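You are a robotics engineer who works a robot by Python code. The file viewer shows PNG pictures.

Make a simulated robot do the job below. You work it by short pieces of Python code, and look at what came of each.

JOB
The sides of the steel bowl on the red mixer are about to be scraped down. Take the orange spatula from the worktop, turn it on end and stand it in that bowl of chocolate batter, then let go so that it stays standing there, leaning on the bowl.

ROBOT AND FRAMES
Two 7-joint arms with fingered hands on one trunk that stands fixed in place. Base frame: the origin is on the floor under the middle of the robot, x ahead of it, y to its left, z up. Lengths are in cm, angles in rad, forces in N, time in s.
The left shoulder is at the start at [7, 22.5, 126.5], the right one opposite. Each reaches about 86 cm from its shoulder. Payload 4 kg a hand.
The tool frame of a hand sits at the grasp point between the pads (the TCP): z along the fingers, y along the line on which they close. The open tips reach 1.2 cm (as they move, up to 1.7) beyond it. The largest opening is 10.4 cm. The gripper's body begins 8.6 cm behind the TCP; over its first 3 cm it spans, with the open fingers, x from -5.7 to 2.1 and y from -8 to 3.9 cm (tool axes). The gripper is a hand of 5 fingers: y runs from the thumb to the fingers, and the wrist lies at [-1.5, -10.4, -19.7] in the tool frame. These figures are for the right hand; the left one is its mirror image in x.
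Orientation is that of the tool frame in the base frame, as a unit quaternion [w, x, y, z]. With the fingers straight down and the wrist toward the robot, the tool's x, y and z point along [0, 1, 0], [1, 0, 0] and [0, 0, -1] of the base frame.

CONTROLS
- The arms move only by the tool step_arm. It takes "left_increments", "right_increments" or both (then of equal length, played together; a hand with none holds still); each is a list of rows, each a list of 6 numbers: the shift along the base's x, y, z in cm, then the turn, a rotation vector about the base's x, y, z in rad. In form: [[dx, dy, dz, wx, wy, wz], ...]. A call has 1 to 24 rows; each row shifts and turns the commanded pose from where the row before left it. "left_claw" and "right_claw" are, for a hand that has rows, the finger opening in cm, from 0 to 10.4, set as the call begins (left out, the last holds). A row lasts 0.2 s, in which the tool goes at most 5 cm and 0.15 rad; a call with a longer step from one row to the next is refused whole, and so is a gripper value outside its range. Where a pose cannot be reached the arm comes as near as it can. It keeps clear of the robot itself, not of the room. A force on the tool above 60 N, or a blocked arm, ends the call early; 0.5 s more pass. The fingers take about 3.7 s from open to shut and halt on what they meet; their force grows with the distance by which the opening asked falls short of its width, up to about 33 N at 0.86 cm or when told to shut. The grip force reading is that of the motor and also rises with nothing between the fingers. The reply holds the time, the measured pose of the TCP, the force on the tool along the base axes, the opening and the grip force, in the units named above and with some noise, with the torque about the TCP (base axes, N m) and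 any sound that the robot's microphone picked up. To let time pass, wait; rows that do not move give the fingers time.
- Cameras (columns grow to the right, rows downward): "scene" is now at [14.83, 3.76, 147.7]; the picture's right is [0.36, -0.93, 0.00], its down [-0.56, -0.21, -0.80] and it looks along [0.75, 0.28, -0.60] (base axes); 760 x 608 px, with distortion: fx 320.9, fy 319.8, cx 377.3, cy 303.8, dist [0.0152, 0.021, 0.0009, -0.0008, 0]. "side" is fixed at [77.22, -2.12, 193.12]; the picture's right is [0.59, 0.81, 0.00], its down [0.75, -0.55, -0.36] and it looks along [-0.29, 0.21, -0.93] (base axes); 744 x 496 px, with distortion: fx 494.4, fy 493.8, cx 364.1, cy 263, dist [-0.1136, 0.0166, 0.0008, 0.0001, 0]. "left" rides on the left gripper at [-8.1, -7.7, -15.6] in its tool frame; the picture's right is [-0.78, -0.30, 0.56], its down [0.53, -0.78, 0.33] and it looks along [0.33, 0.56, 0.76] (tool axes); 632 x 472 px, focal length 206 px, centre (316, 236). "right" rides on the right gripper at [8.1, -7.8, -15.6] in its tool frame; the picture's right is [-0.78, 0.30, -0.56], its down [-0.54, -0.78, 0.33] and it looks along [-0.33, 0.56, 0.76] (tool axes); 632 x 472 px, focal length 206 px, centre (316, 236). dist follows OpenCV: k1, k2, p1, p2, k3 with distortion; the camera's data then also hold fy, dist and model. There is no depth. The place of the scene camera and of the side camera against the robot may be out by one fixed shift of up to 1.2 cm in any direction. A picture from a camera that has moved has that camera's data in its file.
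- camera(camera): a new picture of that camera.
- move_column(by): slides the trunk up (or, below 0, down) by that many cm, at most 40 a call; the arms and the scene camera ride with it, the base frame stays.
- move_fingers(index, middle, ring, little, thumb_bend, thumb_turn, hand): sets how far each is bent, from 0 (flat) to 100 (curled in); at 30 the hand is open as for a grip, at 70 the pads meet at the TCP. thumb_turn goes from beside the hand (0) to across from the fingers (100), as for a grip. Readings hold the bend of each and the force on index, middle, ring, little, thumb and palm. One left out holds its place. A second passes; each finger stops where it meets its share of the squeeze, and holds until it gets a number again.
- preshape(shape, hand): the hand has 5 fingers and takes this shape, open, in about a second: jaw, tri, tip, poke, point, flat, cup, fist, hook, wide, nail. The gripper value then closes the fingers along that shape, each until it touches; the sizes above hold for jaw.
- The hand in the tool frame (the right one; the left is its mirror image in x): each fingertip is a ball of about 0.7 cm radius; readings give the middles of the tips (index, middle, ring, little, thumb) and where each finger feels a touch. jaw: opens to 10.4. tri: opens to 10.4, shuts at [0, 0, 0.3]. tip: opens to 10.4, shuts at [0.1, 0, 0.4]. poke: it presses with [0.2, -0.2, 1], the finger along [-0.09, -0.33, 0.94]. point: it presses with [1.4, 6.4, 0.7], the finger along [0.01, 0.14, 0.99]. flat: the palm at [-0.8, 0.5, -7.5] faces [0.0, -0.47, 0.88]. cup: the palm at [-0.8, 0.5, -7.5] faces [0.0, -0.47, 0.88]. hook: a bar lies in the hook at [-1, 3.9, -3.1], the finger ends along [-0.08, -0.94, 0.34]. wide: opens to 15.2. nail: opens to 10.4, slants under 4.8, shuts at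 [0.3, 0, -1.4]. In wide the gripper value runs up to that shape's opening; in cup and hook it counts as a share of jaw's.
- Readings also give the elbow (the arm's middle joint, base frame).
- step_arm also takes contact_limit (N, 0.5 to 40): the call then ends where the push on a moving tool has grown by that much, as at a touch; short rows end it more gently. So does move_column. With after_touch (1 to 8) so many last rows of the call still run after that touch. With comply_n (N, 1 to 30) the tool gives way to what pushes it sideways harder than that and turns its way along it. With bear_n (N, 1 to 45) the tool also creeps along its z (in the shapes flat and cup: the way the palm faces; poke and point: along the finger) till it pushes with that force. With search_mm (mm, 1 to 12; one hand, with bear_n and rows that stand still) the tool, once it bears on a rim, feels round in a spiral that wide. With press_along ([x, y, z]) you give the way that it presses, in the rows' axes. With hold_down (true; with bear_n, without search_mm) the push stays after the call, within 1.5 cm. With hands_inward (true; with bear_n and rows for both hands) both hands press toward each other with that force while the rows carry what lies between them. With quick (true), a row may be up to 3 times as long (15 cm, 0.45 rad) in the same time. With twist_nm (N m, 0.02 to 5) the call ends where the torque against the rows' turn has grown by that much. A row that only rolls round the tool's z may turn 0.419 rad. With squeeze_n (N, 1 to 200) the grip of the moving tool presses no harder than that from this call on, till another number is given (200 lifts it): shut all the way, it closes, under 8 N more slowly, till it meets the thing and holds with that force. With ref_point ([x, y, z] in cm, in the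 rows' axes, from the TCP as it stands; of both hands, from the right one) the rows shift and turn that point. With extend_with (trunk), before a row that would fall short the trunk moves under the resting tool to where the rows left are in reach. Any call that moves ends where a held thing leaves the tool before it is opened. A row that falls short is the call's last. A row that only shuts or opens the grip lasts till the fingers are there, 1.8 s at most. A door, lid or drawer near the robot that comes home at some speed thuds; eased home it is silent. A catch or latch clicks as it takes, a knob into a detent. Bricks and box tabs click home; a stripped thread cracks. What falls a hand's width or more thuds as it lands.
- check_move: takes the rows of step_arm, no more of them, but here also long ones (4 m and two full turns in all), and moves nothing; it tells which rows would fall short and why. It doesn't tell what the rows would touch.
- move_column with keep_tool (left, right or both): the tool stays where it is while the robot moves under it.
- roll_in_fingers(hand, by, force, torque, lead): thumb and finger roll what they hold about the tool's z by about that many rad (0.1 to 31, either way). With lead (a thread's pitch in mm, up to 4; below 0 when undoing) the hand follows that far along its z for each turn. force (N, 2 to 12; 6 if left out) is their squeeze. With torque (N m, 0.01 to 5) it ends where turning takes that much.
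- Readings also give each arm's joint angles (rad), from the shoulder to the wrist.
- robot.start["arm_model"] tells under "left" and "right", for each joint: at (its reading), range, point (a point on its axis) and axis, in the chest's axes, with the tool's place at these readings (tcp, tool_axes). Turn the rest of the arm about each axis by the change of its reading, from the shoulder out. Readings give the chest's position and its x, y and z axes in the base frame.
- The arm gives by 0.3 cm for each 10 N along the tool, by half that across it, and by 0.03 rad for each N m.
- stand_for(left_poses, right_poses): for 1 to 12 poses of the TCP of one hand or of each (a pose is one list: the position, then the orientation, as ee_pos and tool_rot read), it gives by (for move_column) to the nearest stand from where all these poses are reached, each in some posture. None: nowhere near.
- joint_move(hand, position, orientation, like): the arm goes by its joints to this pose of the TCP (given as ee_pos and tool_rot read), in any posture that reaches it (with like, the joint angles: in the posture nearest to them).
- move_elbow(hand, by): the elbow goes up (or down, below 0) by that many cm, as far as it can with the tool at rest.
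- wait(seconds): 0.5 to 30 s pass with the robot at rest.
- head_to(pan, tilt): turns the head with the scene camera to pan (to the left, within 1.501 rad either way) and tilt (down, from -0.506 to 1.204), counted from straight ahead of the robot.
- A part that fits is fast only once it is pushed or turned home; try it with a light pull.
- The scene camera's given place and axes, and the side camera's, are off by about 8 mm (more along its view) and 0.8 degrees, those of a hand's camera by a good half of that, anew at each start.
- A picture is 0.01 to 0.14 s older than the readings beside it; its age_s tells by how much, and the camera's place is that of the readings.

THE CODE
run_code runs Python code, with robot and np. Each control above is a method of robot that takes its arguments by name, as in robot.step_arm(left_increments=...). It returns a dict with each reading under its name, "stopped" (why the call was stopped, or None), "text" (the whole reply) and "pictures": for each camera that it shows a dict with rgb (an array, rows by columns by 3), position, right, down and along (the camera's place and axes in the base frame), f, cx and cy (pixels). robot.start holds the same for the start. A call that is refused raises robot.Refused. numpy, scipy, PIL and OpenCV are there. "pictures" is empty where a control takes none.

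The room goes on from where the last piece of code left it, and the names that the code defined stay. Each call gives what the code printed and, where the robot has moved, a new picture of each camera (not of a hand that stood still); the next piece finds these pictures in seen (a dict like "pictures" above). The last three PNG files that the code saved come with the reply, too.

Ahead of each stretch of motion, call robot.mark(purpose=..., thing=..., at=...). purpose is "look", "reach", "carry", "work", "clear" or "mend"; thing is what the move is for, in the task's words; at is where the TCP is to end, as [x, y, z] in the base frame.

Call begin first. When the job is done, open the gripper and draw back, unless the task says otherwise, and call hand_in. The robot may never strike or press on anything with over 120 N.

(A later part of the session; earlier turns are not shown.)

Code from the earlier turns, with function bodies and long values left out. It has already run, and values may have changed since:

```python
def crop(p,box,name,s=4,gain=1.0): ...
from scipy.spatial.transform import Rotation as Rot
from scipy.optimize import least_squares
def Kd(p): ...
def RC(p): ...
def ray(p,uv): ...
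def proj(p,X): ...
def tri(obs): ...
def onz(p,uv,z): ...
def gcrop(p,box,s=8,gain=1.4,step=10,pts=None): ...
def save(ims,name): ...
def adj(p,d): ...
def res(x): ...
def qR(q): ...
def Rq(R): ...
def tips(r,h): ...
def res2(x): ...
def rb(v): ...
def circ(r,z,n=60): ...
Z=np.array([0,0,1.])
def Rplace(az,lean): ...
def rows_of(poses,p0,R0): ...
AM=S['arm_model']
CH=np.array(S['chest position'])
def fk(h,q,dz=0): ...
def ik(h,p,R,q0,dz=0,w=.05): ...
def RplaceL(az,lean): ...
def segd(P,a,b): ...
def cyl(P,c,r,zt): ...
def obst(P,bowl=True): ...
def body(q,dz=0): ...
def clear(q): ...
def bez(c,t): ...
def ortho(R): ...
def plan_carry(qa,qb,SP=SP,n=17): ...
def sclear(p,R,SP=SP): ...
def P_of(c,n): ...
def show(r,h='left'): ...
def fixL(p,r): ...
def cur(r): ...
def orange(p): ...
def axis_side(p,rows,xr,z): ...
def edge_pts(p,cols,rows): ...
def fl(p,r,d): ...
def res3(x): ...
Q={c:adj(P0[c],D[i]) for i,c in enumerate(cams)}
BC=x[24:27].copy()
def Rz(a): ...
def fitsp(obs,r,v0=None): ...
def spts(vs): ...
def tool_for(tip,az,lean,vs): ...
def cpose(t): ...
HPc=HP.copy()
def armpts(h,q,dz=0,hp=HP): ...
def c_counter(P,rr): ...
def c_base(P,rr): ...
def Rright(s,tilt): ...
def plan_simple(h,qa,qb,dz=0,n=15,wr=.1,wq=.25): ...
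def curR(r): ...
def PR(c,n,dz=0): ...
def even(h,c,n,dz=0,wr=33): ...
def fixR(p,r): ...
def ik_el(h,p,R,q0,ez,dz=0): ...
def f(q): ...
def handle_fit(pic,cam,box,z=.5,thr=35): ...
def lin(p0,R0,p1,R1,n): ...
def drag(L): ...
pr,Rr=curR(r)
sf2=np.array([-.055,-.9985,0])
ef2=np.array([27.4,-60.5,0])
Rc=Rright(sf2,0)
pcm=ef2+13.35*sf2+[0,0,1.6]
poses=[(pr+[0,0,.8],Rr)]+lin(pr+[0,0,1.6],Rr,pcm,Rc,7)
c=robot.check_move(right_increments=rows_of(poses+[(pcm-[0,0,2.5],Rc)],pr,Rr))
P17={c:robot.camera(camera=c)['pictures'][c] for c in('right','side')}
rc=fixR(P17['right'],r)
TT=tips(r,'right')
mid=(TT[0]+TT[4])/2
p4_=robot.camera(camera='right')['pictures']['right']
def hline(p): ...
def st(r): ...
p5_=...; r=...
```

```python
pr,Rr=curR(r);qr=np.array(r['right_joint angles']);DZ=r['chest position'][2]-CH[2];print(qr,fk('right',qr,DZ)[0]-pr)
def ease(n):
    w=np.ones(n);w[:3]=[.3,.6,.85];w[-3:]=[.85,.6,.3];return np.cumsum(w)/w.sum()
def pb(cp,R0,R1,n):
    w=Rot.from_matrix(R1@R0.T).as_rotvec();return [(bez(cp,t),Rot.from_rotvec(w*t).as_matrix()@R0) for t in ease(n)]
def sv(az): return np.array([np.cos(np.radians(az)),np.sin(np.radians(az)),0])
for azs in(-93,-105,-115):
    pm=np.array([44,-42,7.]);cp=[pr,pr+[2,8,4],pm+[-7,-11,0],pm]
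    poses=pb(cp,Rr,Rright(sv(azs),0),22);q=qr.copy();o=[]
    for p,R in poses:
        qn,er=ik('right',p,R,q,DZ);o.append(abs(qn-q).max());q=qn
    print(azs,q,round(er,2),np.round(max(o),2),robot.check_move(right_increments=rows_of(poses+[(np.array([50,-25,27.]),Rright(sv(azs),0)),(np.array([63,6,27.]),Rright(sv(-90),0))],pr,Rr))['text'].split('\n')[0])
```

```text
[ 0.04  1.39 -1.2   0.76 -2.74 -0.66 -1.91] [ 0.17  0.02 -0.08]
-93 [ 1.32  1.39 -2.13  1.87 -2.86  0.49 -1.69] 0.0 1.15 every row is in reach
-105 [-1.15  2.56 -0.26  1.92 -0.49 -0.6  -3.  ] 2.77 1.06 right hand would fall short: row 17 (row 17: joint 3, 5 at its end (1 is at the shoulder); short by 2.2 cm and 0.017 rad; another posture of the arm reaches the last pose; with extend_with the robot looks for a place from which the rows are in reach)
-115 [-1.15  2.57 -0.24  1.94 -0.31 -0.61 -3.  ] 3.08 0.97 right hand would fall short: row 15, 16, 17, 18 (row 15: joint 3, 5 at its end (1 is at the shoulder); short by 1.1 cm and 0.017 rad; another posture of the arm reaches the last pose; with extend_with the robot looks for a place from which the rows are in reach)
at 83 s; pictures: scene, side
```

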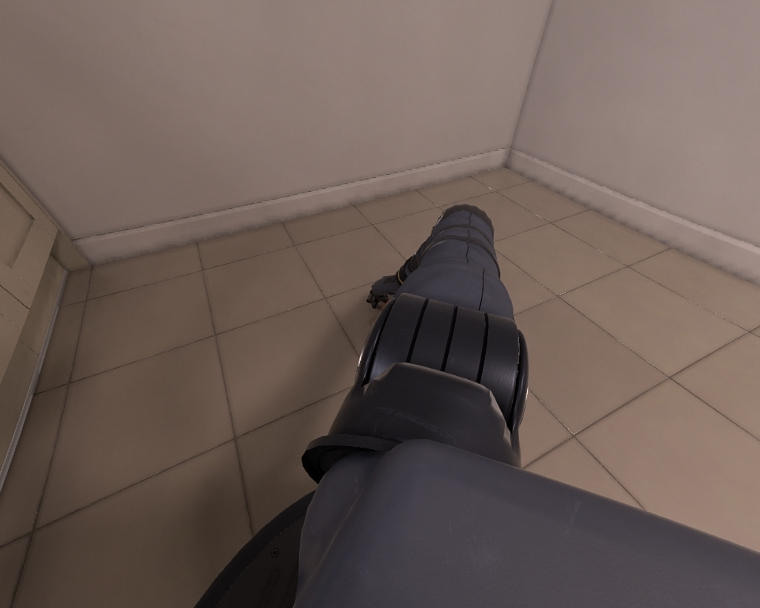

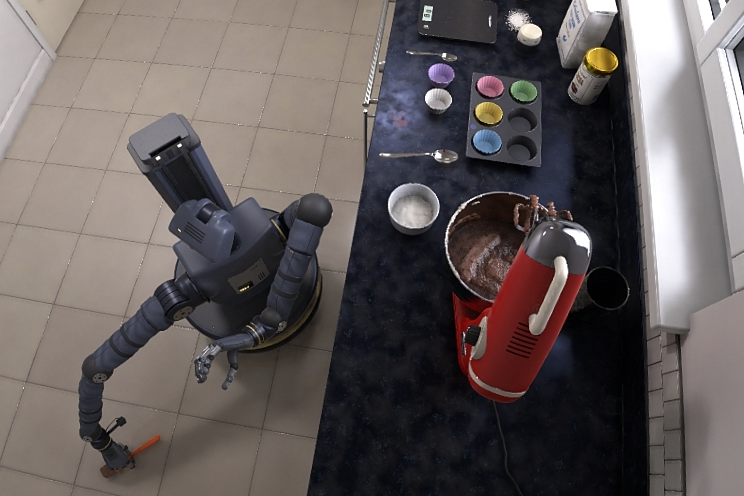

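```python
rg=np.array(AM['right']['range']);ts=np.linspace(0,1,15)
def f(v):
    c=[qr,v[:7],v[7:14],v[14:]];qs=[bez(c,t) for t in ts];B=[fk('right',q,DZ) for q in qs];out=[]
    for i in range(1,len(ts)):
        out+=list((B[i][0]-B[i-1][0])/4)+list(Rot.from_matrix(B[i][1]@B[i-1][1].T).as_rotvec()/.08)+list((qs[i]-qs[i-1])/.2)
        out+=list(30*B[i][1][:2,2])+[3*max(0,min(5,1.4+i)-B[i][0][2]),.15*max(0,B[i][0][2]-10)]
        m=min(.45,.1+.07*i);out+=list(15*np.maximum(0,qs[i]-(rg[:,1]-m)))+list(15*np.maximum(0,rg[:,0]+m-qs[i]))
    out+=list((B[-1][0]-[46,-34,14])*[1,1,.3])+list(8*Rot.from_matrix(B[-1][1]@Rright(sv(-90),0).T).as_rotvec())
    return np.array(out)
qe,_=ik('right',np.array([46,-34,14]),Rright(sv(-90),0),np.array([1.5,1.2,-1.9,1.9,-2.3,.8,-1.9]),DZ)
v=least_squares(f,np.r_[qr+(qe-qr)/3,qr+(qe-qr)*2/3,qe],max_nfev=40).x;cI=[qr,v[:7],v[7:14],v[14:]]
for t in np.linspace(0,1,11):
    q=bez(cI,t);p,R,pts=fk('right',q,DZ);print(q,p,'yaw',round(np.degrees(np.arctan2(R[1,1],R[0,1]))),'tilt',round(np.degrees(np.hypot(*R[:2,2])),1),pts[3])
def level(R): 
    y=R[:,1].copy();y[2]=0;y/=np.linalg.norm(y);return np.c_[np.cross(y,-Z),y,-Z]
posesI=[(fk('right',bez(cI,t),DZ)[0],level(fk('right',bez(cI,t),DZ)[1])) for t in ease(24)]
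rows=rows_of(posesI,pr,Rr);a=np.array(rows);print(np.linalg.norm(a[:,:3],axis=1),np.linalg.norm(a[:,3:],axis=1).max());print(robot.check_move(right_increments=rows)['text'])
```

```text
[ 0.04  1.39 -1.2   0.76 -2.74 -0.66 -1.91] [ 26.71 -73.72   1.05] yaw -3 tilt 0.1 [  8.14 -54.56  43.11]
[ 0.03  1.5  -1.21  1.   -2.63 -0.54 -2.  ] [ 28.16 -70.97   2.92] yaw -3 tilt 0.2 [  7.92 -55.26  46.92]
[ 0.04  1.58 -1.2   1.2  -2.54 -0.42 -2.09] [ 29.83 -67.71   4.23] yaw -2 tilt 0.2 [  7.88 -55.49  49.58]
[ 0.07  1.63 -1.17  1.37 -2.47 -0.29 -2.17] [ 31.83 -64.12   5.18] yaw -2 tilt 0.1 [  7.86 -55.52  51.14]
[ 0.11  1.65 -1.13  1.51 -2.42 -0.16 -2.24] [ 34.15 -60.33   5.99] yaw -1 tilt 0.1 [  7.85 -55.51  51.74]
[ 0.15  1.64 -1.09  1.62 -2.39 -0.02 -2.3 ] [ 36.7  -56.38   6.82] yaw 0 tilt 0.1 [  7.93 -55.51  51.51]
[ 0.21  1.61 -1.05  1.71 -2.37  0.13 -2.34] [ 39.34 -52.3    7.8 ] yaw 2 tilt 0.1 [  8.19 -55.5   50.6 ]
[ 0.27  1.56 -1.    1.79 -2.37  0.28 -2.37] [ 41.85 -48.09   8.98] yaw 3 tilt 0.0 [  8.71 -55.43  49.14]
[ 0.32  1.49 -0.96  1.87 -2.39  0.43 -2.38] [ 44.   -43.73  10.34] yaw 5 tilt 0.1 [  9.52 -55.23  47.31]
[ 0.37  1.42 -0.92  1.95 -2.41  0.59 -2.37] [ 45.5  -39.22  11.81] yaw 6 tilt 0.2 [ 10.62 -54.83  45.26]
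[ 0.41  1.34 -0.89  2.03 -2.44  0.75 -2.33] [ 46.09 -34.54  13.29] yaw 7 tilt 0.8 [ 11.92 -54.21  43.11]
[0.56 1.   1.44 1.75 1.81 1.88 1.95 2.02 2.09 2.15 2.2  2.25 2.29 2.32
 2.34 2.35 2.35 2.35 2.33 2.32 2.31 1.96 1.38 0.69] 0.012834339068403302
every row is in reach
right fingertips at the last pose, as now bent (base frame): [[47.3, -34.0, 14.7], [46.0, -35.4, 19.2], [46.1, -37.1, 19.9], [46.2, -38.3, 20.4], [44.8, -34.5, 14.8]]
at 83 s; pictures: scene, side
```

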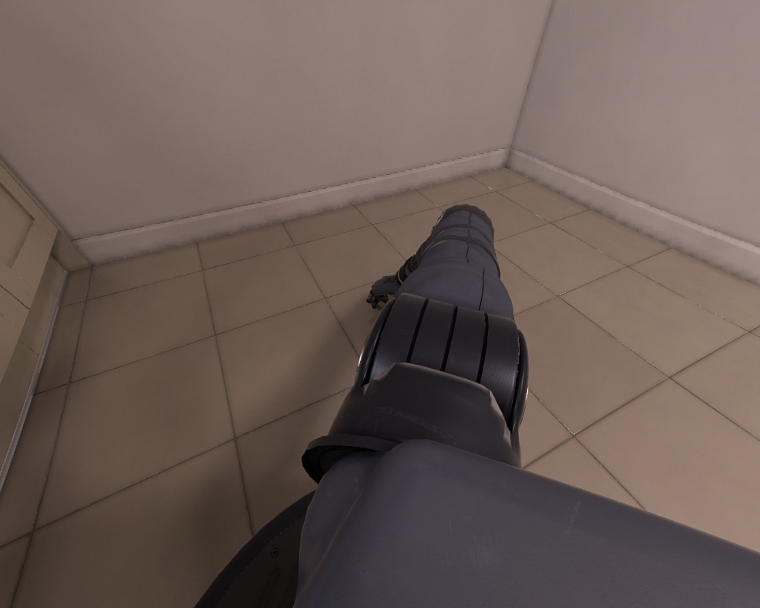

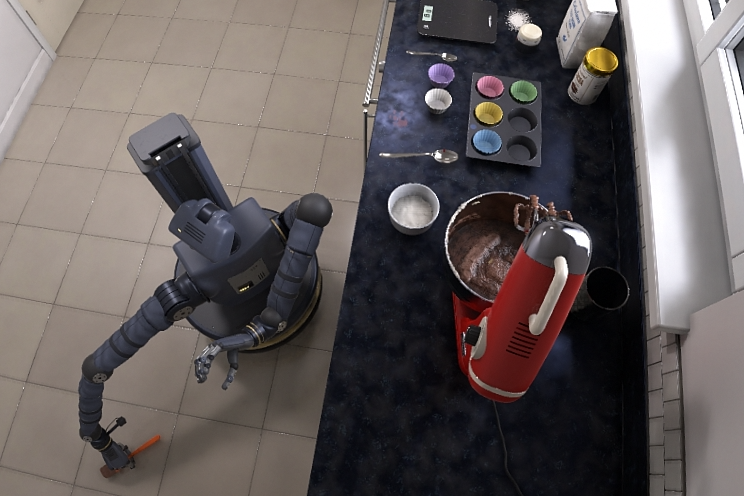

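```python
robot.mark(purpose='mend',thing='orange spatula',at=[float(v) for v in posesI[-1][0]])
r=robot.step_arm(right_increments=rows);show(r,'right');print(hline(robot.camera(camera='right')['pictures']['right']))
```

```text
stopped None t 87.9
  right_ee_pos [46.23, -34.69, 13.41]
  right_tool_rot [0.002, 0.664, 0.748, 0.0]
  right_wrist_force [0.0, -0.6, -1.9]
  right_torque [0.02, 0.04, 0.01]
  right_gripper_width 0.96
  right_gripper_force 6.1
  right_shape nail
  right_bend [74.0, 100.0, 100.0, 100.0, 50.0, 100.0]
  right_finger forces [6.1, 0.0, 0.0, 0.1, 6.0, 0.1]
  right_fingertips [[0.37, 0.97, -1.42], [-0.74, -0.29, -5.87], [-2.47, -0.42, -6.61], [-3.73, -0.43, -7.12], [0.35, -1.38, -1.48]]
  right_touch [[0.03, 0.47, -1.12], None, None, None, [0.21, -0.89, -1.33]]
  right_joint angles [0.407, 1.332, -0.878, 2.032, -2.466, 0.764, -2.33]
  right_elbow [11.95, -54.27, 42.74]
  chest position [0.03, 0.14, 50.96]
[190.58, 214.48, 238.2, 259.06]
at 88 s; pictures: scene, right, side
```

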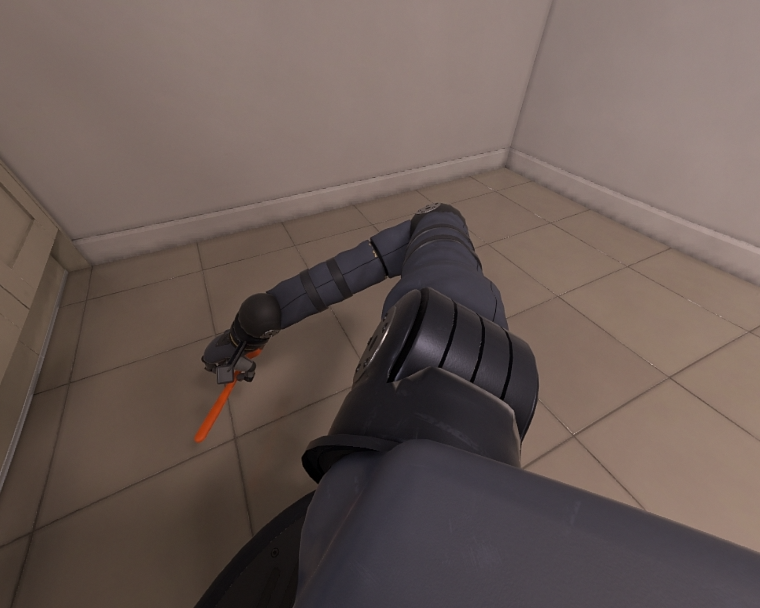

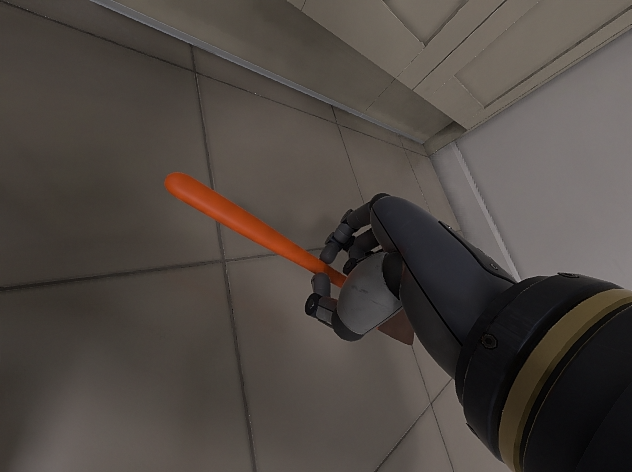

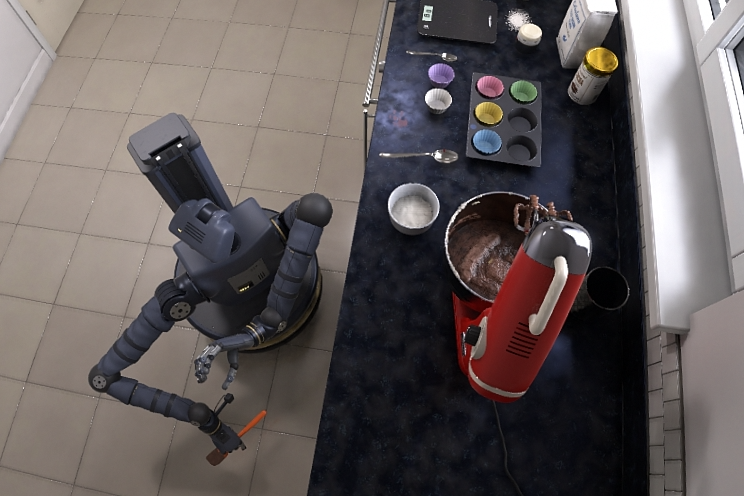

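```python
print(r['left_elbow'])
assert r['left_elbow'][0]+r['left_elbow'][1]<47
robot.mark(purpose='mend',thing='orange spatula',at=[46.2,-34.7,88.9])
r=robot.move_column(by=35.5);print(st(r),r['left_elbow']);h=hline(robot.camera(camera='right')['pictures']['right']);print(h)
if r['stopped'] is None and abs(h[3]-259)<1.5 and abs(h[0]-192)<7:
    r=robot.move_column(by=40);print(st(r));print(hline(robot.camera(camera='right')['pictures']['right']))
    r=robot.head_to(pan=.363,tilt=.644);show(r,'right')
```

```text
[21.76, 22.06, 80.47]
(92.5, None, 0.89, 6.0, 5.7, [[0.1, 0.48, -0.93], None, None, None, [0.22, -0.82, -1.21]]) [21.6, 21.96, 116.24]
[195.1, 217.79, 240.23, 260.16]
(98.0, None, 0.89, 5.8, 5.6, [[0.1, 0.46, -1.0], None, None, None, [0.22, -0.88, -1.2]])
[194.71, 217.49, 239.83, 259.86]
stopped None t 100.1
  right_ee_pos [46.35, -34.66, 88.86]
  right_tool_rot [0.002, 0.664, 0.748, 0.0]
  right_wrist_force [-0.5, 0.0, -0.7]
  right_torque [0.01, 0.03, 0.05]
  right_gripper_width 0.86
  right_gripper_force 6.2
  right_shape nail
  right_bend [74.0, 100.0, 100.0, 100.0, 50.0, 100.0]
  right_finger forces [5.2, 0.0, 0.0, 0.0, 4.8, 0.0]
  right_fingertips [[0.4, 1.08, -1.41], [-0.74, -0.29, -5.87], [-2.47, -0.42, -6.61], [-3.73, -0.43, -7.12], [0.21, -1.45, -1.49]]
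  right_touch [[0.26, 0.63, -1.04], None, None, None, [0.23, -0.89, -1.15]]
  right_joint angles [0.417, 1.333, -0.894, 2.03, -2.468, 0.757, -2.325]
  right_elbow [11.85, -53.99, 118.36]
  chest position [-0.06, 0.05, 126.43]
at 100 s; pictures: scene, right, left, side
```

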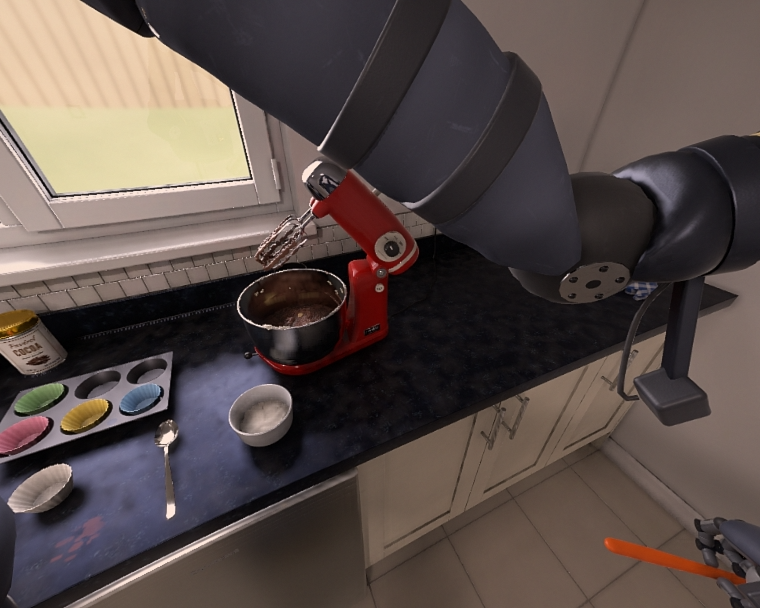

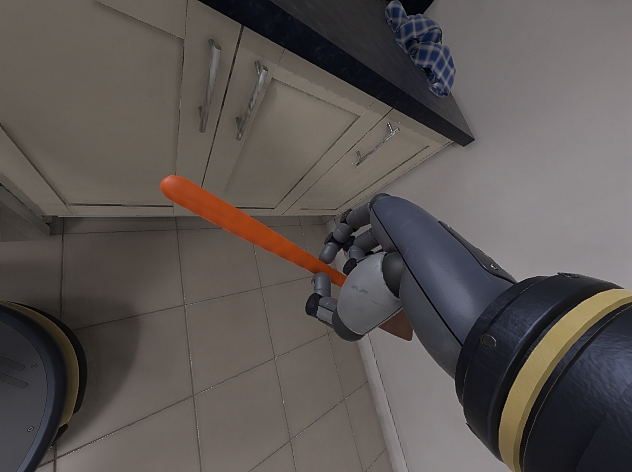

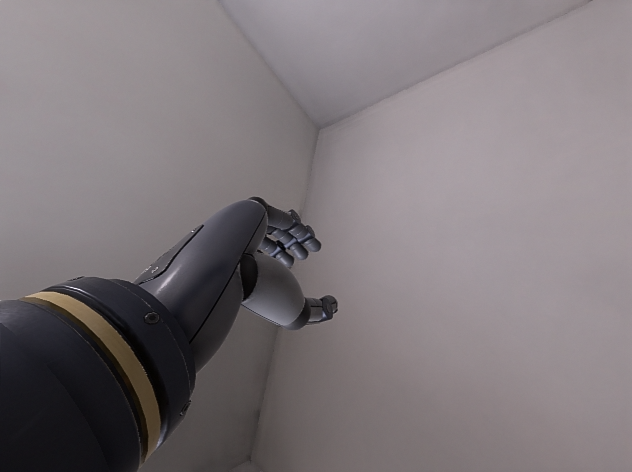

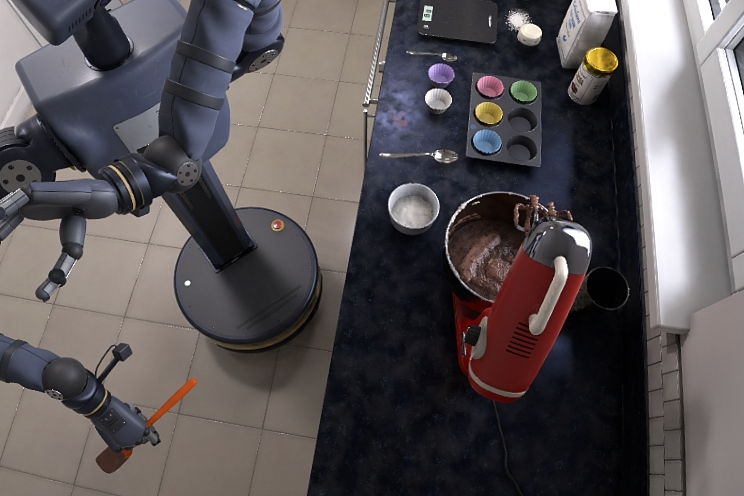

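```python
pr,Rr=curR(r);qr=np.array(r['right_joint angles']);pl_,Rl_=cur(r);ql=np.array(r['left_joint angles'])
for uv in[(290,374),(320,369),(350,356),(387,337)]:print(onz(Q['scene'],uv,91.1))
sh=sv(-80);RRh=Rright(sh,0);pRh=np.array([68,4,98.6]);RLh=np.c_[sh,-Z,np.cross(sh,-Z)];pLh=pRh-10.1*sh+[0,0,1.1];pLpre=pLh-6*RLh[:,2]
qRh,e1=ik('right',pRh,RRh,np.array([1.5,.1,-1.7,1.2,-2,1,-2]));qLh,e2=ik('left',pLh,RLh,np.array([1.3,.5,-1.6,1.7,.3,-1.3,-1.4]));qLp,e3=ik('left',pLpre,RLh,qLh)
print(qRh,qLh,qLp,e1,e2,e3)
def mutual(qa,qb):
    P,rr=armpts('right',qb,0,HPc);PL,rl=armpts('left',qa,0,HPc);return round(float((np.linalg.norm(P[:,None]-PL[None],axis=2)-rr[:,None]-rl[None]).min()),1)
_obst=obst
def obst(P,bowl=True):
    o=_obst(P,bowl);o.pop('rhand');o['top']=o['top']-1.1;return o
cL=plan_simple('left',ql,qLp)
cpR=[pr,pr+[6,8,11],pRh+[-6,-13,1.5],pRh];posesR=pb(cpR,Rr,RRh,24)
q=qr.copy()
for i,t in enumerate(ease(24)):
    q,er=ik('right',*posesR[i],q)
    if i%2: qq=bez(cL,t);print(qq,fk('left',qq)[0],clear(qq),'|',q,posesR[i][0],mutual(qq,q))
print('at grip',mutual(qLh,qRh))
posesL=even('left',cL,24);rowsL=rows_of(posesL,pl_,Rl_);rowsR=rows_of(posesR,pr,Rr);a=np.array(rowsL);print(np.linalg.norm(a[:,:3],axis=1).max(),np.linalg.norm(a[:,3:],axis=1).max())
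print(robot.check_move(left_increments=rowsL,right_increments=rowsR)['text'])
print(robot.check_move(left_increments=rows_of(even('left',cL,23)+[(pLh,RLh)],pl_,Rl_),right_increments=rows_of(pb(cpR,Rr,RRh,23)+[(pRh,RRh)],pr,Rr))['text'])
def Rfin(az,lean):
    d=sv(az);t=np.radians(lean);xx=np.sin(t)*d-np.cos(t)*Z;y=np.cos(t)*d+np.sin(t)*Z;return np.c_[xx,y,np.cross(xx,y)],d
for az in(40,55,70):
    Rf,d=Rfin(az,20);pf=np.r_[BC[:2],94.5]-5.8*d-22.3*Rf[:,0];Rh,_=Rfin(az,8);ph=np.r_[BC[:2],112]-8.5*d-22.3*Rh[:,0]
    for p,R in[(ph,Rh),(pf,Rf)]:
        for q0 in([.2,.7,0,2.1,-.8,-.8,2.],[.2,.7,0,2.1,2,.8,0.],[.2,.7,0,2.1,-.8,-.8,-2.8]):
            q,er=ik('left',p,R,np.array(q0));print(az,p,q,round(er,1),fk('left',q)[2][3])
```

```text
[54.78 40.47 91.1 ]
[58.55 34.69 91.1 ]
[64.92 29.83 91.1 ]
[74.74 23.56 91.1 ]
[ 1.52  0.1  -1.77  1.11 -2.09  0.98 -2.08] [ 1.27  0.51 -1.68  1.7   0.32 -1.32 -1.49] [ 1.24  0.54 -1.71  1.9   0.26 -1.48 -1.41] 2.2393176950999518e-05 1.2921244524309367e-05 3.9772705091811744e-05
[ 2.67  0.06 -2.22  2.03 -0.7  -0.95  2.1 ] [ 41.45 -21.36 142.06] ('head', np.float64(39.8)) | [ 0.46  1.31 -0.88  2.05 -2.44  0.82 -2.34] [ 47.12 -33.61  90.19] 24.0
[ 2.57  0.11 -2.19  2.12 -0.58 -0.87  1.75] [ 42.69 -19.35 136.37] ('head', np.float64(37.6)) | [ 0.54  1.24 -0.87  2.06 -2.41  0.95 -2.37] [ 48.82 -31.15  92.57] 20.7
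[ 2.46  0.16 -2.18  2.2  -0.44 -0.83  1.37] [ 44.13 -16.66 131.12] ('top', np.float64(34.7)) | [ 0.64  1.13 -0.87  2.05 -2.4   1.09 -2.38] [ 50.78 -28.1   94.67] 14.8
[ 2.34  0.22 -2.17  2.25 -0.28 -0.81  0.99] [ 45.8  -13.69 126.46] ('top', np.float64(30.4)) | [ 0.73  1.   -0.88  2.02 -2.41  1.2  -2.38] [ 52.85 -24.71  96.32] 9.6
[ 2.21  0.28 -2.16  2.27 -0.13 -0.83  0.63] [ 47.69 -10.52 122.06] ('top', np.float64(26.4)) | [ 0.81  0.87 -0.91  1.96 -2.43  1.3  -2.37] [ 55.   -21.06  97.55] 3.8
[ 2.08  0.34 -2.14  2.27  0.02 -0.87  0.27] [ 49.69  -7.2  117.73] ('top', np.float64(22.8)) | [ 0.88  0.74 -0.94  1.89 -2.46  1.36 -2.37] [ 57.17 -17.2   98.42] -1.5
[ 1.94  0.39 -2.12  2.25  0.14 -0.94 -0.07] [ 51.66  -3.78 113.46] ('top', np.float64(19.6)) | [ 0.95  0.6  -0.98  1.78 -2.5   1.39 -2.36] [ 59.35 -13.22  98.96] -2.9
[ 1.79  0.44 -2.08  2.2   0.25 -1.03 -0.4 ] [ 53.54  -0.33 109.37] ('top', np.float64(14.2)) | [ 1.    0.47 -1.01  1.66 -2.53  1.4  -2.36] [61.5  -9.18 99.22] 0.9
[ 1.64  0.48 -2.01  2.14  0.31 -1.15 -0.72] [ 55.4    3.14 105.67] ('top', np.float64(8.4)) | [ 1.04  0.35 -1.03  1.52 -2.56  1.39 -2.36] [63.57 -5.14 99.24] 2.5
[ 1.48  0.51 -1.91  2.05  0.33 -1.28 -1.02] [ 57.38   6.78 102.6 ] ('top', np.float64(4.5)) | [ 1.09  0.22 -1.06  1.36 -2.58  1.35 -2.37] [65.53 -1.19 99.07] 3.5
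[ 1.32  0.53 -1.78  1.95  0.3  -1.41 -1.28] [ 59.37  10.66 100.48] ('top', np.float64(2.2)) | [ 1.13  0.11 -1.07  1.2  -2.59  1.3  -2.38] [67.23  2.34 98.78] 4.7
[ 1.24  0.54 -1.71  1.9   0.26 -1.48 -1.41] [60.34 12.9  99.7 ] ('top', np.float64(1.4)) | [ 1.14  0.05 -1.08  1.11 -2.6   1.27 -2.39] [68.   4.  98.6] 5.1
at grip 3.3
3.0459638091044225 0.09960765261978799
every row is in reach
left fingertips at the last pose, as now bent (base frame): [[60.6, 13.6, 97.0], [60.9, 11.9, 96.9], [60.8, 10.1, 96.9], [59.9, 8.5, 96.7], [60.6, 13.0, 103.0]]
right fingertips at the last pose, as now bent (base frame): [[68.9, 4.6, 100.0], [67.7, 3.2, 104.5], [67.9, 1.5, 105.2], [68.0, 0.3, 105.7], [66.4, 4.0, 100.1]]
every row is in reach
left fingertips at the last pose, as now bent (base frame): [[66.5, 14.6, 97.0], [66.8, 13.0, 96.9], [66.7, 11.2, 96.9], [65.8, 9.5, 96.7], [66.5, 14.0, 103.0]]
right fingertips at the last pose, as now bent (base frame): [[68.8, 4.6, 100.0], [67.7, 3.2, 104.5], [67.9, 1.5, 105.2], [68.0, 0.3, 105.7], [66.4, 4.0, 100.1]]
40 [ 53.54  33.69 134.08] [-0.03  1.22  0.43  2.19  0.88 -0.51  1.98] 0.0 [  8.56  53.88 116.02]
40 [ 53.54  33.69 134.08] [ 0.5   1.85 -0.49  2.19  2.65  0.32  0.6 ] 0.0 [  4.74  54.53 134.51]
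40 [ 53.54  33.69 134.08] [-1.15  1.46  1.26  2.16 -0.25 -0.25 -3.  ] 1.9 [  5.82  55.56 125.23]
40 [ 52.14  32.52 115.46] [-0.32  0.85  0.24  2.1  -0.31  0.01  2.5 ] 0.0 [  2.26  47.6  105.44]
40 [ 52.14  32.52 115.46] [-0.41  1.13  0.14  2.1   1.61  0.3   0.73] 0.0 [  3.33  52.5  112.98]
40 [ 52.14  32.52 115.46] [-0.43  1.19  0.12  2.1  -1.51 -0.36 -2.4 ] 0.0 [  3.82  53.25 114.64]
55 [ 55.77  31.65 134.08] [ 0.42  0.95  0.07  2.31  0.38 -1.    2.14] 0.0 [ 16.74  49.4  109.77]
55 [ 55.77  31.65 134.08] [-0.09  2.3  -0.11  2.31  2.86  0.9   0.82] 0.0 [ 11.02  47.22 148.12]
55 [ 55.77  31.65 134.08] [-0.12  1.83  0.17  2.31 -0.03 -0.82 -2.98] 0.0 [ 10.08  54.34 135.03]
55 [ 54.73  30.15 115.46] [-0.15  0.66  0.06  2.2  -0.45 -0.38  2.35] 0.0 [  5.24  42.86 100.44]
55 [ 54.73  30.15 115.46] [-0.11  1.04 -0.2   2.2   2.29  0.64 -0.13] 0.0 [  7.25  50.84 109.37]
55 [ 54.73  30.15 115.46] [ 0.17  1.29 -0.62  2.2  -0.92 -0.87 -3.  ] 0.0 [ 10.43  53.98 116.79]
70 [ 58.46  30.25 134.08] [ 0.63  0.52 -0.09  2.29 -0.08 -1.33  1.94] 0.0 [ 25.54  38.76 104.33]
70 [ 58.46  30.25 134.08] [ 0.78 -0.4   0.37  2.29  2.86  1.2  -2.16] 1.3 [ 29.91  10.31 105.89]
70 [ 58.46  30.25 134.08] [ 2.45  1.13 -2.39  2.29  0.11 -1.31 -3.  ] 0.0 [ 18.1   51.75 137.39]
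70 [ 57.84  28.54 115.46] [ 0.03  0.43 -0.12  2.17 -0.72 -0.68  2.27] 0.0 [10.08 35.99 96.41]
70 [ 57.84  28.54 115.46] [ 0.13  0.76 -0.38  2.17  2.33  0.93 -0.51] 0.0 [ 12.21  44.69 102.46]
70 [ 57.84  28.54 115.46] [ 1.41  1.12 -1.97  2.17 -0.64 -1.51 -3.  ] 0.0 [ 22.69  51.51 123.17]
at 100 s; pictures: scene, side
```

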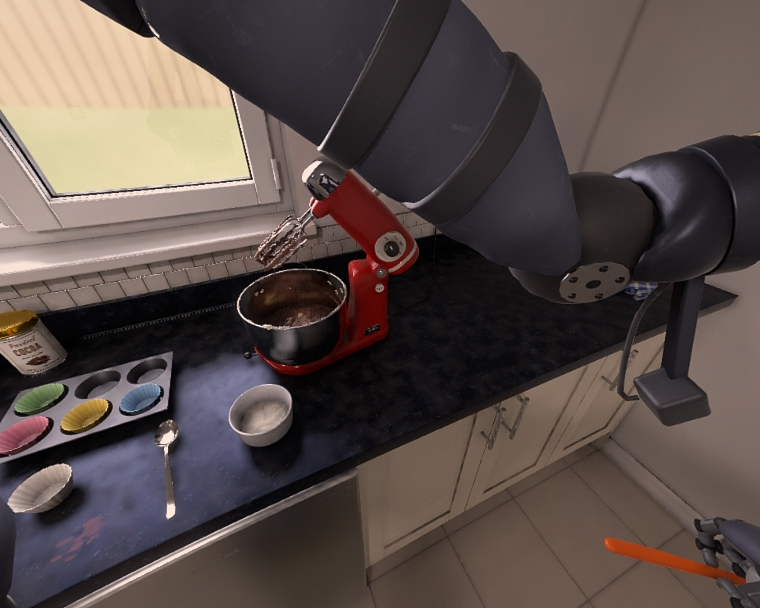

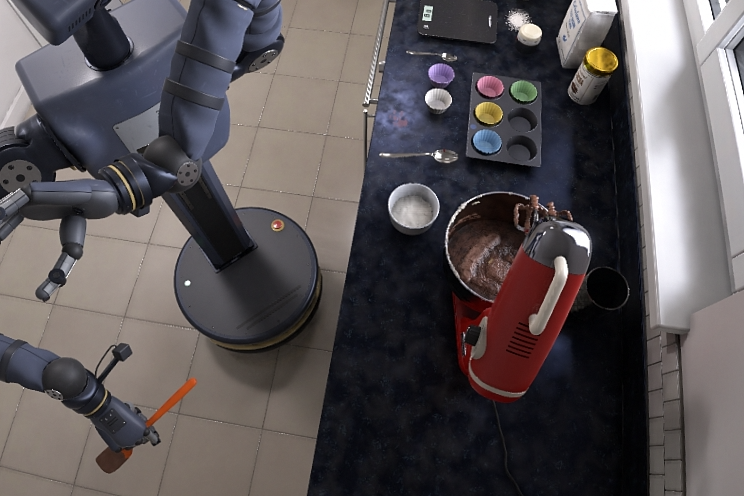

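```python
def handover(azL,pitch,pin=np.array([70,8,106.])):
    zL=sv(azL);s0=sv(azL-90);t=np.radians(pitch);s_=s0*np.cos(t)-Z*np.sin(t)
    RR=np.c_[-s_,zL,np.cross(-s_,zL)];RLh=np.c_[s_,RR[:,2],zL]
    return pin-RR@[.3,-.2,-1.1],RR,pin-9.7*s_,RLh
for azL in(-30,-15,0,15):
  for pitch in(70,90):
    pR_,RR,pL_,RLh=handover(azL,pitch)
    print(azL,pitch)
    for ez in(103,112,122):
        qa_=ik_el('left',pL_,RLh,np.array([.7,.2,-.7,1.8,-.8,-1,2.4]),ez);qb_=ik_el('right',pR_,RR,np.array([1,.1,-1,1.2,-1.5,-.5,-2.6]),ez)
        print('   L',qa_,round(np.linalg.norm(fk('left',qa_)[0]-pL_),1),round(fk('left',qa_)[2][3][2]),' R',qb_,round(np.linalg.norm(fk('right',qb_)[0]-pR_),1),round(fk('right',qb_)[2][3][2]),mutual(qa_,qb_))
```

```text
-30 70
   L [ 0.7   0.28 -0.64  1.73 -0.3  -1.12  2.69] 0.0 103  R [ 1.5   0.22 -1.99  1.39 -0.04 -0.77 -3.  ] 0.1 124 3.4
   L [ 0.92  0.47 -0.98  1.73 -0.18 -1.19  3.  ] 0.0 109  R [ 1.51  0.22 -1.99  1.39 -0.04 -0.77 -3.  ] 0.0 124 3.4
   L [ 0.93  0.47 -0.99  1.73 -0.18 -1.19  3.  ] 0.0 109  R [ 1.52  0.22 -2.    1.39 -0.03 -0.77 -3.  ] 0.0 124 3.4
-30 90
   L [ 0.7   0.3  -0.8   1.73 -0.59 -1.08  2.67] 0.0 103  R [ 0.94  0.23 -1.3   1.28 -0.73 -0.6  -3.  ] 0.0 108 3.4
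   L [ 1.01  0.48 -1.22  1.73 -0.44 -1.26  3.  ] 0.0 111  R [ 1.11  0.25 -1.57  1.29 -0.68 -0.71 -2.79] 0.0 112 3.4
   L [ 1.02  0.48 -1.23  1.73 -0.43 -1.26  3.  ] 0.0 111  R [ 1.47  0.14 -2.17  1.29 -0.48 -0.93 -2.34] 0.0 122 3.4
-15 70
   L [ 0.73  0.15 -0.7   1.67 -0.56 -1.37  2.82] 0.0 103  R [ 1.45  0.3  -1.9   1.31 -0.24 -0.39 -3.  ] 0.1 122 3.5
   L [ 0.87  0.29 -0.92  1.67 -0.41 -1.47  3.  ] 0.0 107  R [ 1.46  0.3  -1.91  1.31 -0.24 -0.39 -3.  ] 0.0 122 3.4
   L [ 0.88  0.29 -0.93  1.67 -0.4  -1.47  3.  ] 0.0 107  R [ 1.47  0.3  -1.92  1.31 -0.23 -0.39 -3.  ] 0.0 122 3.4
-15 90
   L [ 0.74  0.14 -0.83  1.61 -0.8  -1.35  2.71] 0.0 103  R [ 0.86  0.23 -1.07  1.19 -0.88 -0.13 -3.  ] 0.0 106 3.4
   L [ 1.04  0.31 -1.26  1.61 -0.5  -1.57  3.  ] 0.0 111  R [ 1.1   0.3  -1.5   1.19 -1.1  -0.35 -2.41] 0.0 112 3.4
   L [ 1.05  0.32 -1.26  1.62 -0.49 -1.57  3.  ] 0.0 111  R [ 1.47  0.2  -2.18  1.19 -0.91 -0.69 -1.98] 0.0 122 3.4
0 70
   L [ 0.73 -0.04 -0.66  1.52 -0.85 -1.54  2.87] 0.0 103  R [ 0.73 -0.15 -0.17  1.12 -2.25  0.87 -2.67] 0.0 104 3.4
   L [ 0.85  0.09 -0.86  1.52 -0.66 -1.67  3.  ] 0.0 106  R [ 1.08  0.28 -1.19  1.12 -1.6   0.3  -2.3 ] 0.0 112 3.4
   L [ 0.86  0.09 -0.86  1.52 -0.65 -1.67  3.  ] 0.0 106  R [ 1.33  0.32 -1.67  1.12 -0.5   0.06 -3.  ] 0.0 119 3.4
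0 90
   L [ 0.73 -0.09 -0.73  1.41 -1.08 -1.48  2.71] 0.0 103  R [ 0.72 -0.04 -0.37  0.98 -1.5   0.6  -2.96] 0.0 103 3.4
   L [ 1.06  0.13 -1.25  1.41 -0.57 -1.8   3.  ] 0.0 111  R [ 0.79  0.07 -0.63  0.98 -1.22  0.46 -3.  ] 0.0 104 3.3
   L [ 1.07  0.14 -1.25  1.41 -0.56 -1.8   3.  ] 0.0 111  R [ 0.8   0.1  -0.68  0.99 -1.17  0.44 -3.  ] 0.1 105 3.3
15 70
   L [ 0.7  -0.36 -0.39  1.29 -1.31 -1.52  2.91] 0.0 104  R [ 0.92 -0.1  -0.21  0.79 -1.89  1.02 -3.  ] 0.0 108 3.3
   L [ 0.69 -0.4  -0.33  1.29 -1.37 -1.48  2.89] 0.0 104  R [ 1.05  0.11 -0.84  0.78 -1.27  0.76 -3.  ] 0.0 111 3.4
   L [ 0.69 -0.4  -0.33  1.29 -1.37 -1.48  2.9 ] 0.0 104  R [ 1.08  0.14 -0.94  0.8  -1.17  0.71 -3.  ] 0.1 112 3.2
15 90
   L [ 0.73 -0.4  -0.42  1.11 -1.53 -1.48  2.79] 0.0 105  R [ 0.84 -0.09 -0.22  0.78 -1.57  0.93 -3.  ] 0.9 106 2.0
   L [ 1.07 -0.07 -1.15  1.11 -0.7  -1.93  3.  ] 0.0 111  R [ 0.85 -0.09 -0.23  0.78 -1.57  0.93 -3.  ] 0.9 106 2.0
   L [ 1.07 -0.07 -1.16  1.11 -0.69 -1.93  3.  ] 0.0 112  R [ 0.85 -0.08 -0.23  0.78 -1.56  0.93 -3.  ] 0.9 106 2.1
at 100 s; pictures: none, as the robot has not moved
```

```python
pR_,RR,pL_,RLh=handover(-20,90)
qR2=ik_el('right',pR_,RR,np.array([1,.1,-1,1.2,-1.,-.5,-2.6]),116);print(qR2)
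pm=np.array([69,2,101.]);Rm_=Rright(sv(-92),0)
posesR=pb([pr,pr+[6,8,11],pm+[-7,-12,0],pm],Rr,Rm_,24)
q=qr.copy()
for i in range(24):
    q,er=ik('right',*posesR[i],q)
    if i%4==3:print(q,posesR[i][0],mutual(ql,q))
qR1=q
cP=plan_simple('right',qR1,qR2,wq=.35)
SPR=np.array([[13.7,-.2,-1.1],[-12.2,2.3,-1.1],[-12.2,-2.7,-1.1]])
for t in np.linspace(0,1,9):
    q=bez(cP,t);p,R,pts=fk('right',q);print(q,p,'y_z',round(R[2,1],2),'tipz',(p+SPR@R.T)[1:,2].min().round(1),mutual(ql,q))
print(robot.check_move(right_increments=rows_of(posesR[1::2]+PR(cP,12),pr,Rr))['text'])
pLpre=pL_-7*RLh[:,2]
qLp=ik_el('left',pLpre,RLh,np.array([.7,.2,-.7,1.8,-.8,-1,2.4]),100);print(qLp)
cL=plan_simple('left',ql,qLp)
for t in np.linspace(0,1,9):
    q=bez(cL,t);p,R,pts=fk('left',q);print(q,p,clear(q),mutual(q,qR2),mutual(q,qR1))
print(robot.check_move(left_increments=rows_of(even('left',cL,23)+[(pL_,RLh)],pl_,Rl_))['text'])
```

```text
[ 1.25  0.28 -1.79  1.24 -0.85 -0.58 -2.41]
[ 0.54  1.23 -0.86  2.07 -2.42  0.97 -2.33] [ 48.82 -31.19  92.62] 23.5
[ 0.73  0.99 -0.88  2.03 -2.44  1.25 -2.31] [ 52.89 -24.98  96.57] 19.2
[ 0.89  0.72 -0.93  1.89 -2.51  1.43 -2.27] [ 57.3  -17.83  99.06] 15.7
[ 1.01  0.46 -0.99  1.67 -2.58  1.49 -2.24] [ 61.82 -10.27 100.39] 15.3
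[ 1.12  0.21 -1.04  1.36 -2.64  1.46 -2.22] [ 66.2   -2.81 100.93] 14.6
[ 1.19  0.03 -1.06  1.09 -2.66  1.39 -2.23] [ 69.   2. 101.] 11.9
[ 1.19  0.03 -1.06  1.09 -2.66  1.39 -2.23] [ 69.   2. 101.] y_z 0.0 tipz 102.1 11.9
[ 1.23  0.11 -1.13  1.04 -2.45  1.16 -2.17] [ 71.45   2.51 101.26] y_z 0.0 tipz 99.8 12.1
[ 1.27  0.17 -1.22  1.   -2.23  0.92 -2.14] [ 72.96   3.08 101.35] y_z 0.0 tipz 97.3 12.5
[ 1.28  0.23 -1.33  0.98 -2.    0.68 -2.14] [ 73.82   3.67 101.47] y_z 0.01 tipz 95.2 13.1
[ 1.29  0.27 -1.45  0.97 -1.76  0.44 -2.15] [ 74.2    4.27 101.8 ] y_z 0.02 tipz 93.5 13.6
[ 1.29  0.3  -1.56  0.99 -1.53  0.19 -2.18] [ 74.18   4.97 102.4 ] y_z 0.03 tipz 92.4 14.0
[ 1.28  0.31 -1.66  1.04 -1.3  -0.06 -2.24] [ 73.7    5.86 103.28] y_z 0.05 tipz 92.0 14.3
[ 1.27  0.3  -1.74  1.12 -1.07 -0.32 -2.31] [ 72.6    7.12 104.38] y_z 0.04 tipz 92.4 14.4
[ 1.25  0.28 -1.79  1.24 -0.85 -0.58 -2.41] [ 70.56   8.97 105.7 ] y_z 0.0 tipz 93.5 14.3
every row is in reach
right fingertips at the last pose, as now bent (base frame): [[71.0, 7.3, 106.1], [68.1, 3.6, 104.9], [67.8, 3.0, 103.2], [67.5, 2.5, 102.0], [68.6, 8.1, 105.9]]
[ 0.56  0.27 -0.78  1.94 -0.77 -1.34  2.6 ]
[ 2.72  0.04 -2.24  1.97 -0.75 -1.    2.27] [ 40.8  -22.06 145.2 ] ('head', np.float64(40.6)) 14.3 11.9
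[ 2.39  0.17 -2.15  1.99 -0.79 -1.14  2.2 ] [ 44.97 -18.53 142.94] ('head', np.float64(32.4)) 14.1 10.2
[ 2.08  0.27 -2.03  1.99 -0.84 -1.25  2.19] [ 48.67 -14.9  139.97] ('head', np.float64(25.1)) 13.8 8.5
[ 1.78  0.34 -1.87  1.99 -0.89 -1.34  2.22] [ 51.9  -11.16 136.68] ('beat', np.float64(20.2)) 13.7 5.6
[ 1.5   0.38 -1.69  1.98 -0.92 -1.4   2.29] [ 54.77  -7.24 133.22] ('bowl', np.float64(14.4)) 10.8 2.5
[ 1.23  0.39 -1.49  1.96 -0.93 -1.43  2.37] [ 57.41  -3.09 129.56] ('bowl', np.float64(11.0)) 7.4 -0.9
[ 0.99  0.37 -1.27  1.95 -0.92 -1.44  2.46] [ 59.85   1.31 125.5 ] ('sugar', np.float64(7.6)) 4.6 -2.2
[ 0.76  0.33 -1.03  1.94 -0.87 -1.41  2.54] [ 61.94   5.89 120.87] ('sugar', np.float64(4.6)) 3.7 -3.3
[ 0.56  0.27 -0.78  1.94 -0.77 -1.34  2.6 ] [ 63.42  10.39 115.7 ] ('top', np.float64(3.4)) 5.6 -1.4
every row is in reach
left fingertips at the last pose, as now bent (base frame): [[71.3, 10.6, 116.5], [71.4, 10.7, 114.8], [71.0, 10.9, 113.1], [69.9, 11.5, 111.6], [69.2, 5.0, 115.9]]
at 100 s; pictures: scene, side
```

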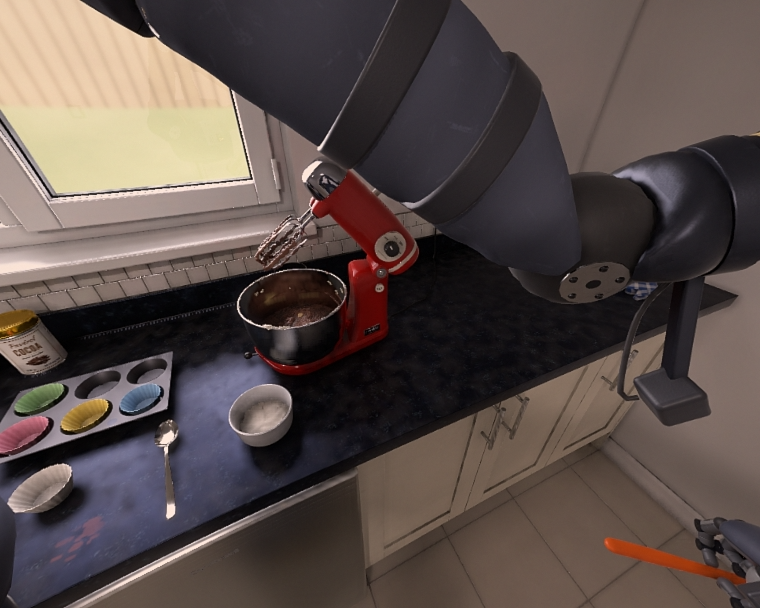

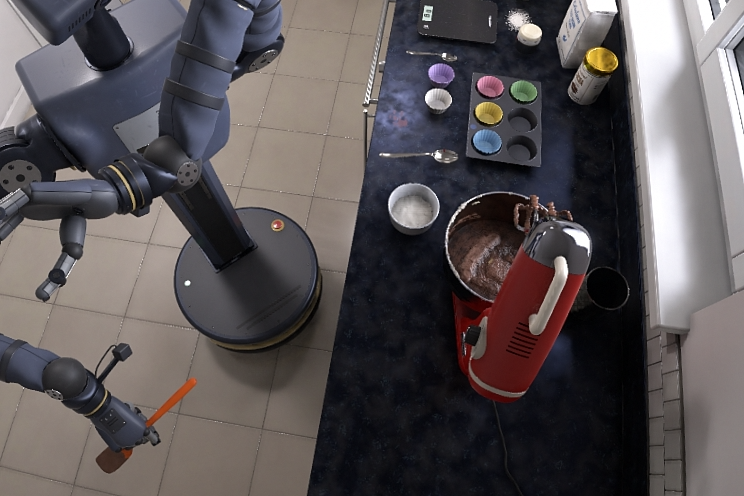

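```python
robot.mark(purpose='carry',thing='orange spatula',at=[float(v) for v in pm])
r=robot.step_arm(right_increments=rows_of(posesR,pr,Rr));show(r,'right');print(hline(robot.camera(camera='right')['pictures']['right']))
```

```text
stopped None t 105.4
  right_ee_pos [68.86, 1.95, 100.99]
  right_tool_rot [0.0, 0.718, 0.696, 0.002]
  right_wrist_force [0.0, -0.1, -0.3]
  right_torque [0.0, 0.04, 0.02]
  right_gripper_width 0.86
  right_gripper_force 5.9
  right_shape nail
  right_bend [74.0, 100.0, 100.0, 100.0, 50.0, 100.0]
  right_finger forces [5.1, 0.1, 0.0, 0.0, 4.7, 0.0]
  right_fingertips [[0.4, 1.15, -1.3], [-0.74, -0.29, -5.87], [-2.47, -0.42, -6.61], [-3.73, -0.43, -7.12], [0.21, -1.45, -1.49]]
  right_touch [[0.25, 0.58, -1.06], None, None, None, [0.2, -0.9, -1.25]]
  right_joint angles [1.312, 0.086, -1.3, 1.098, -2.464, 1.316, -2.101]
  right_elbow [39.09, -23.5, 118.55]
  chest position [-0.13, -0.11, 126.4]
[195.73, 218.04, 240.2, 259.74]
at 105 s; pictures: scene, right, side
```

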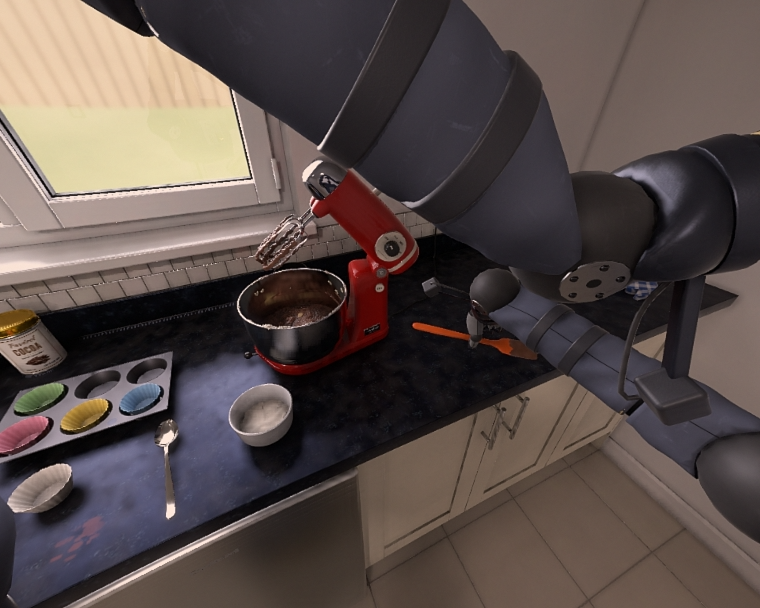

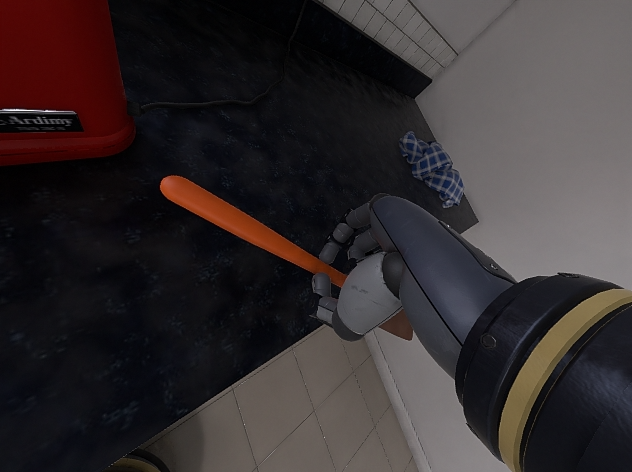

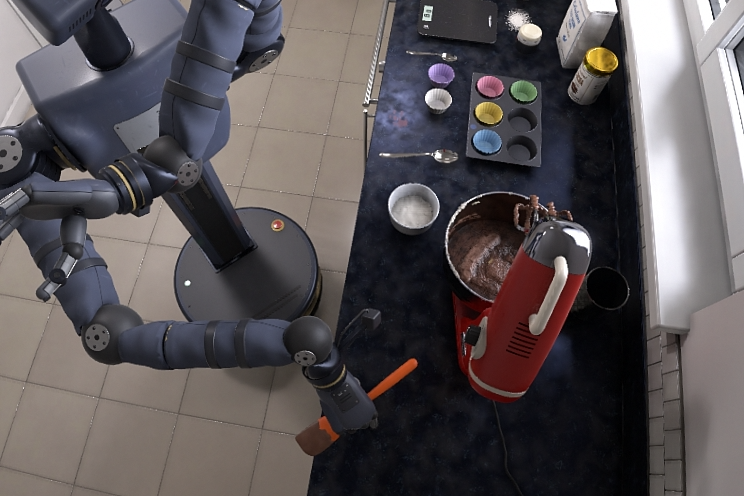

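```python
pr,Rr=curR(r);qr=np.array(r['right_joint angles'])
pR_,RR,pL_,RLh=handover(-20,90,np.array([71,8,106.]))
qR2=ik_el('right',pR_,RR,qR2,117)
cP=plan_simple('right',qr,qR2,wq=.35);off=pr-fk('right',qr)[0]
poses=[(fk('right',bez(cP,t))[0]+off*(1-t)+[0,0,1.6*np.sin(np.pi*t)],ortho(fk('right',bez(cP,t))[1])) for t in ease(24)]
print([round(float((p+SPR@R.T)[1:,2].min()),1) for p,R in poses],min(sclear(p,R,SPR[:1])[1] for p,R in poses))
rows=rows_of(poses,pr,Rr);c=robot.check_move(right_increments=rows);print(c['text'])
if 'every row' in c['text']:
    robot.mark(purpose='carry',thing='orange spatula',at=[float(v) for v in pR_])
    r=robot.step_arm(right_increments=rows);show(r,'right');print(hline(robot.camera(camera='right')['pictures']['right']))
```

```text
[101.9, 101.6, 101.1, 100.5, 99.9, 99.2, 98.5, 97.9, 97.3, 96.6, 96.1, 95.5, 95.0, 94.6, 94.2, 93.9, 93.6, 93.4, 93.3, 93.2, 93.2, 93.3, 93.4, 93.5] 5.5
every row is in reach
right fingertips at the last pose, as now bent (base frame): [[72.1, 7.5, 106.2], [69.3, 3.6, 105.0], [68.9, 3.0, 103.3], [68.7, 2.6, 102.1], [69.7, 8.1, 106.0]]
stopped None t 110.4
  right_ee_pos [71.58, 9.02, 105.77]
  right_tool_rot [-0.408, 0.58, 0.406, 0.577]
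  right_wrist_force [0.0, -0.1, -1.3]
  right_torque [-0.02, -0.04, 0.0]
  right_gripper_width 0.86
  right_gripper_force 5.8
  right_shape nail
  right_bend [74.0, 100.0, 100.0, 100.0, 50.0, 100.0]
  right_finger forces [5.1, 0.1, 0.1, 0.0, 4.8, 0.0]
  right_fingertips [[0.4, 1.15, -1.3], [-0.74, -0.29, -5.87], [-2.47, -0.42, -6.61], [-3.73, -0.43, -7.12], [0.21, -1.45, -1.49]]
  right_touch [[0.21, 0.59, -1.15], None, None, None, [0.24, -0.76, -1.36]]
  right_joint angles [0.618, -0.051, -0.496, 1.18, -2.41, 0.206, -2.046]
  right_elbow [27.41, -19.82, 100.75]
  chest position [-0.15, -0.07, 126.41]
[235.58, 248.54, 254.86, 260.84]
at 110 s; pictures: scene, right, side
```

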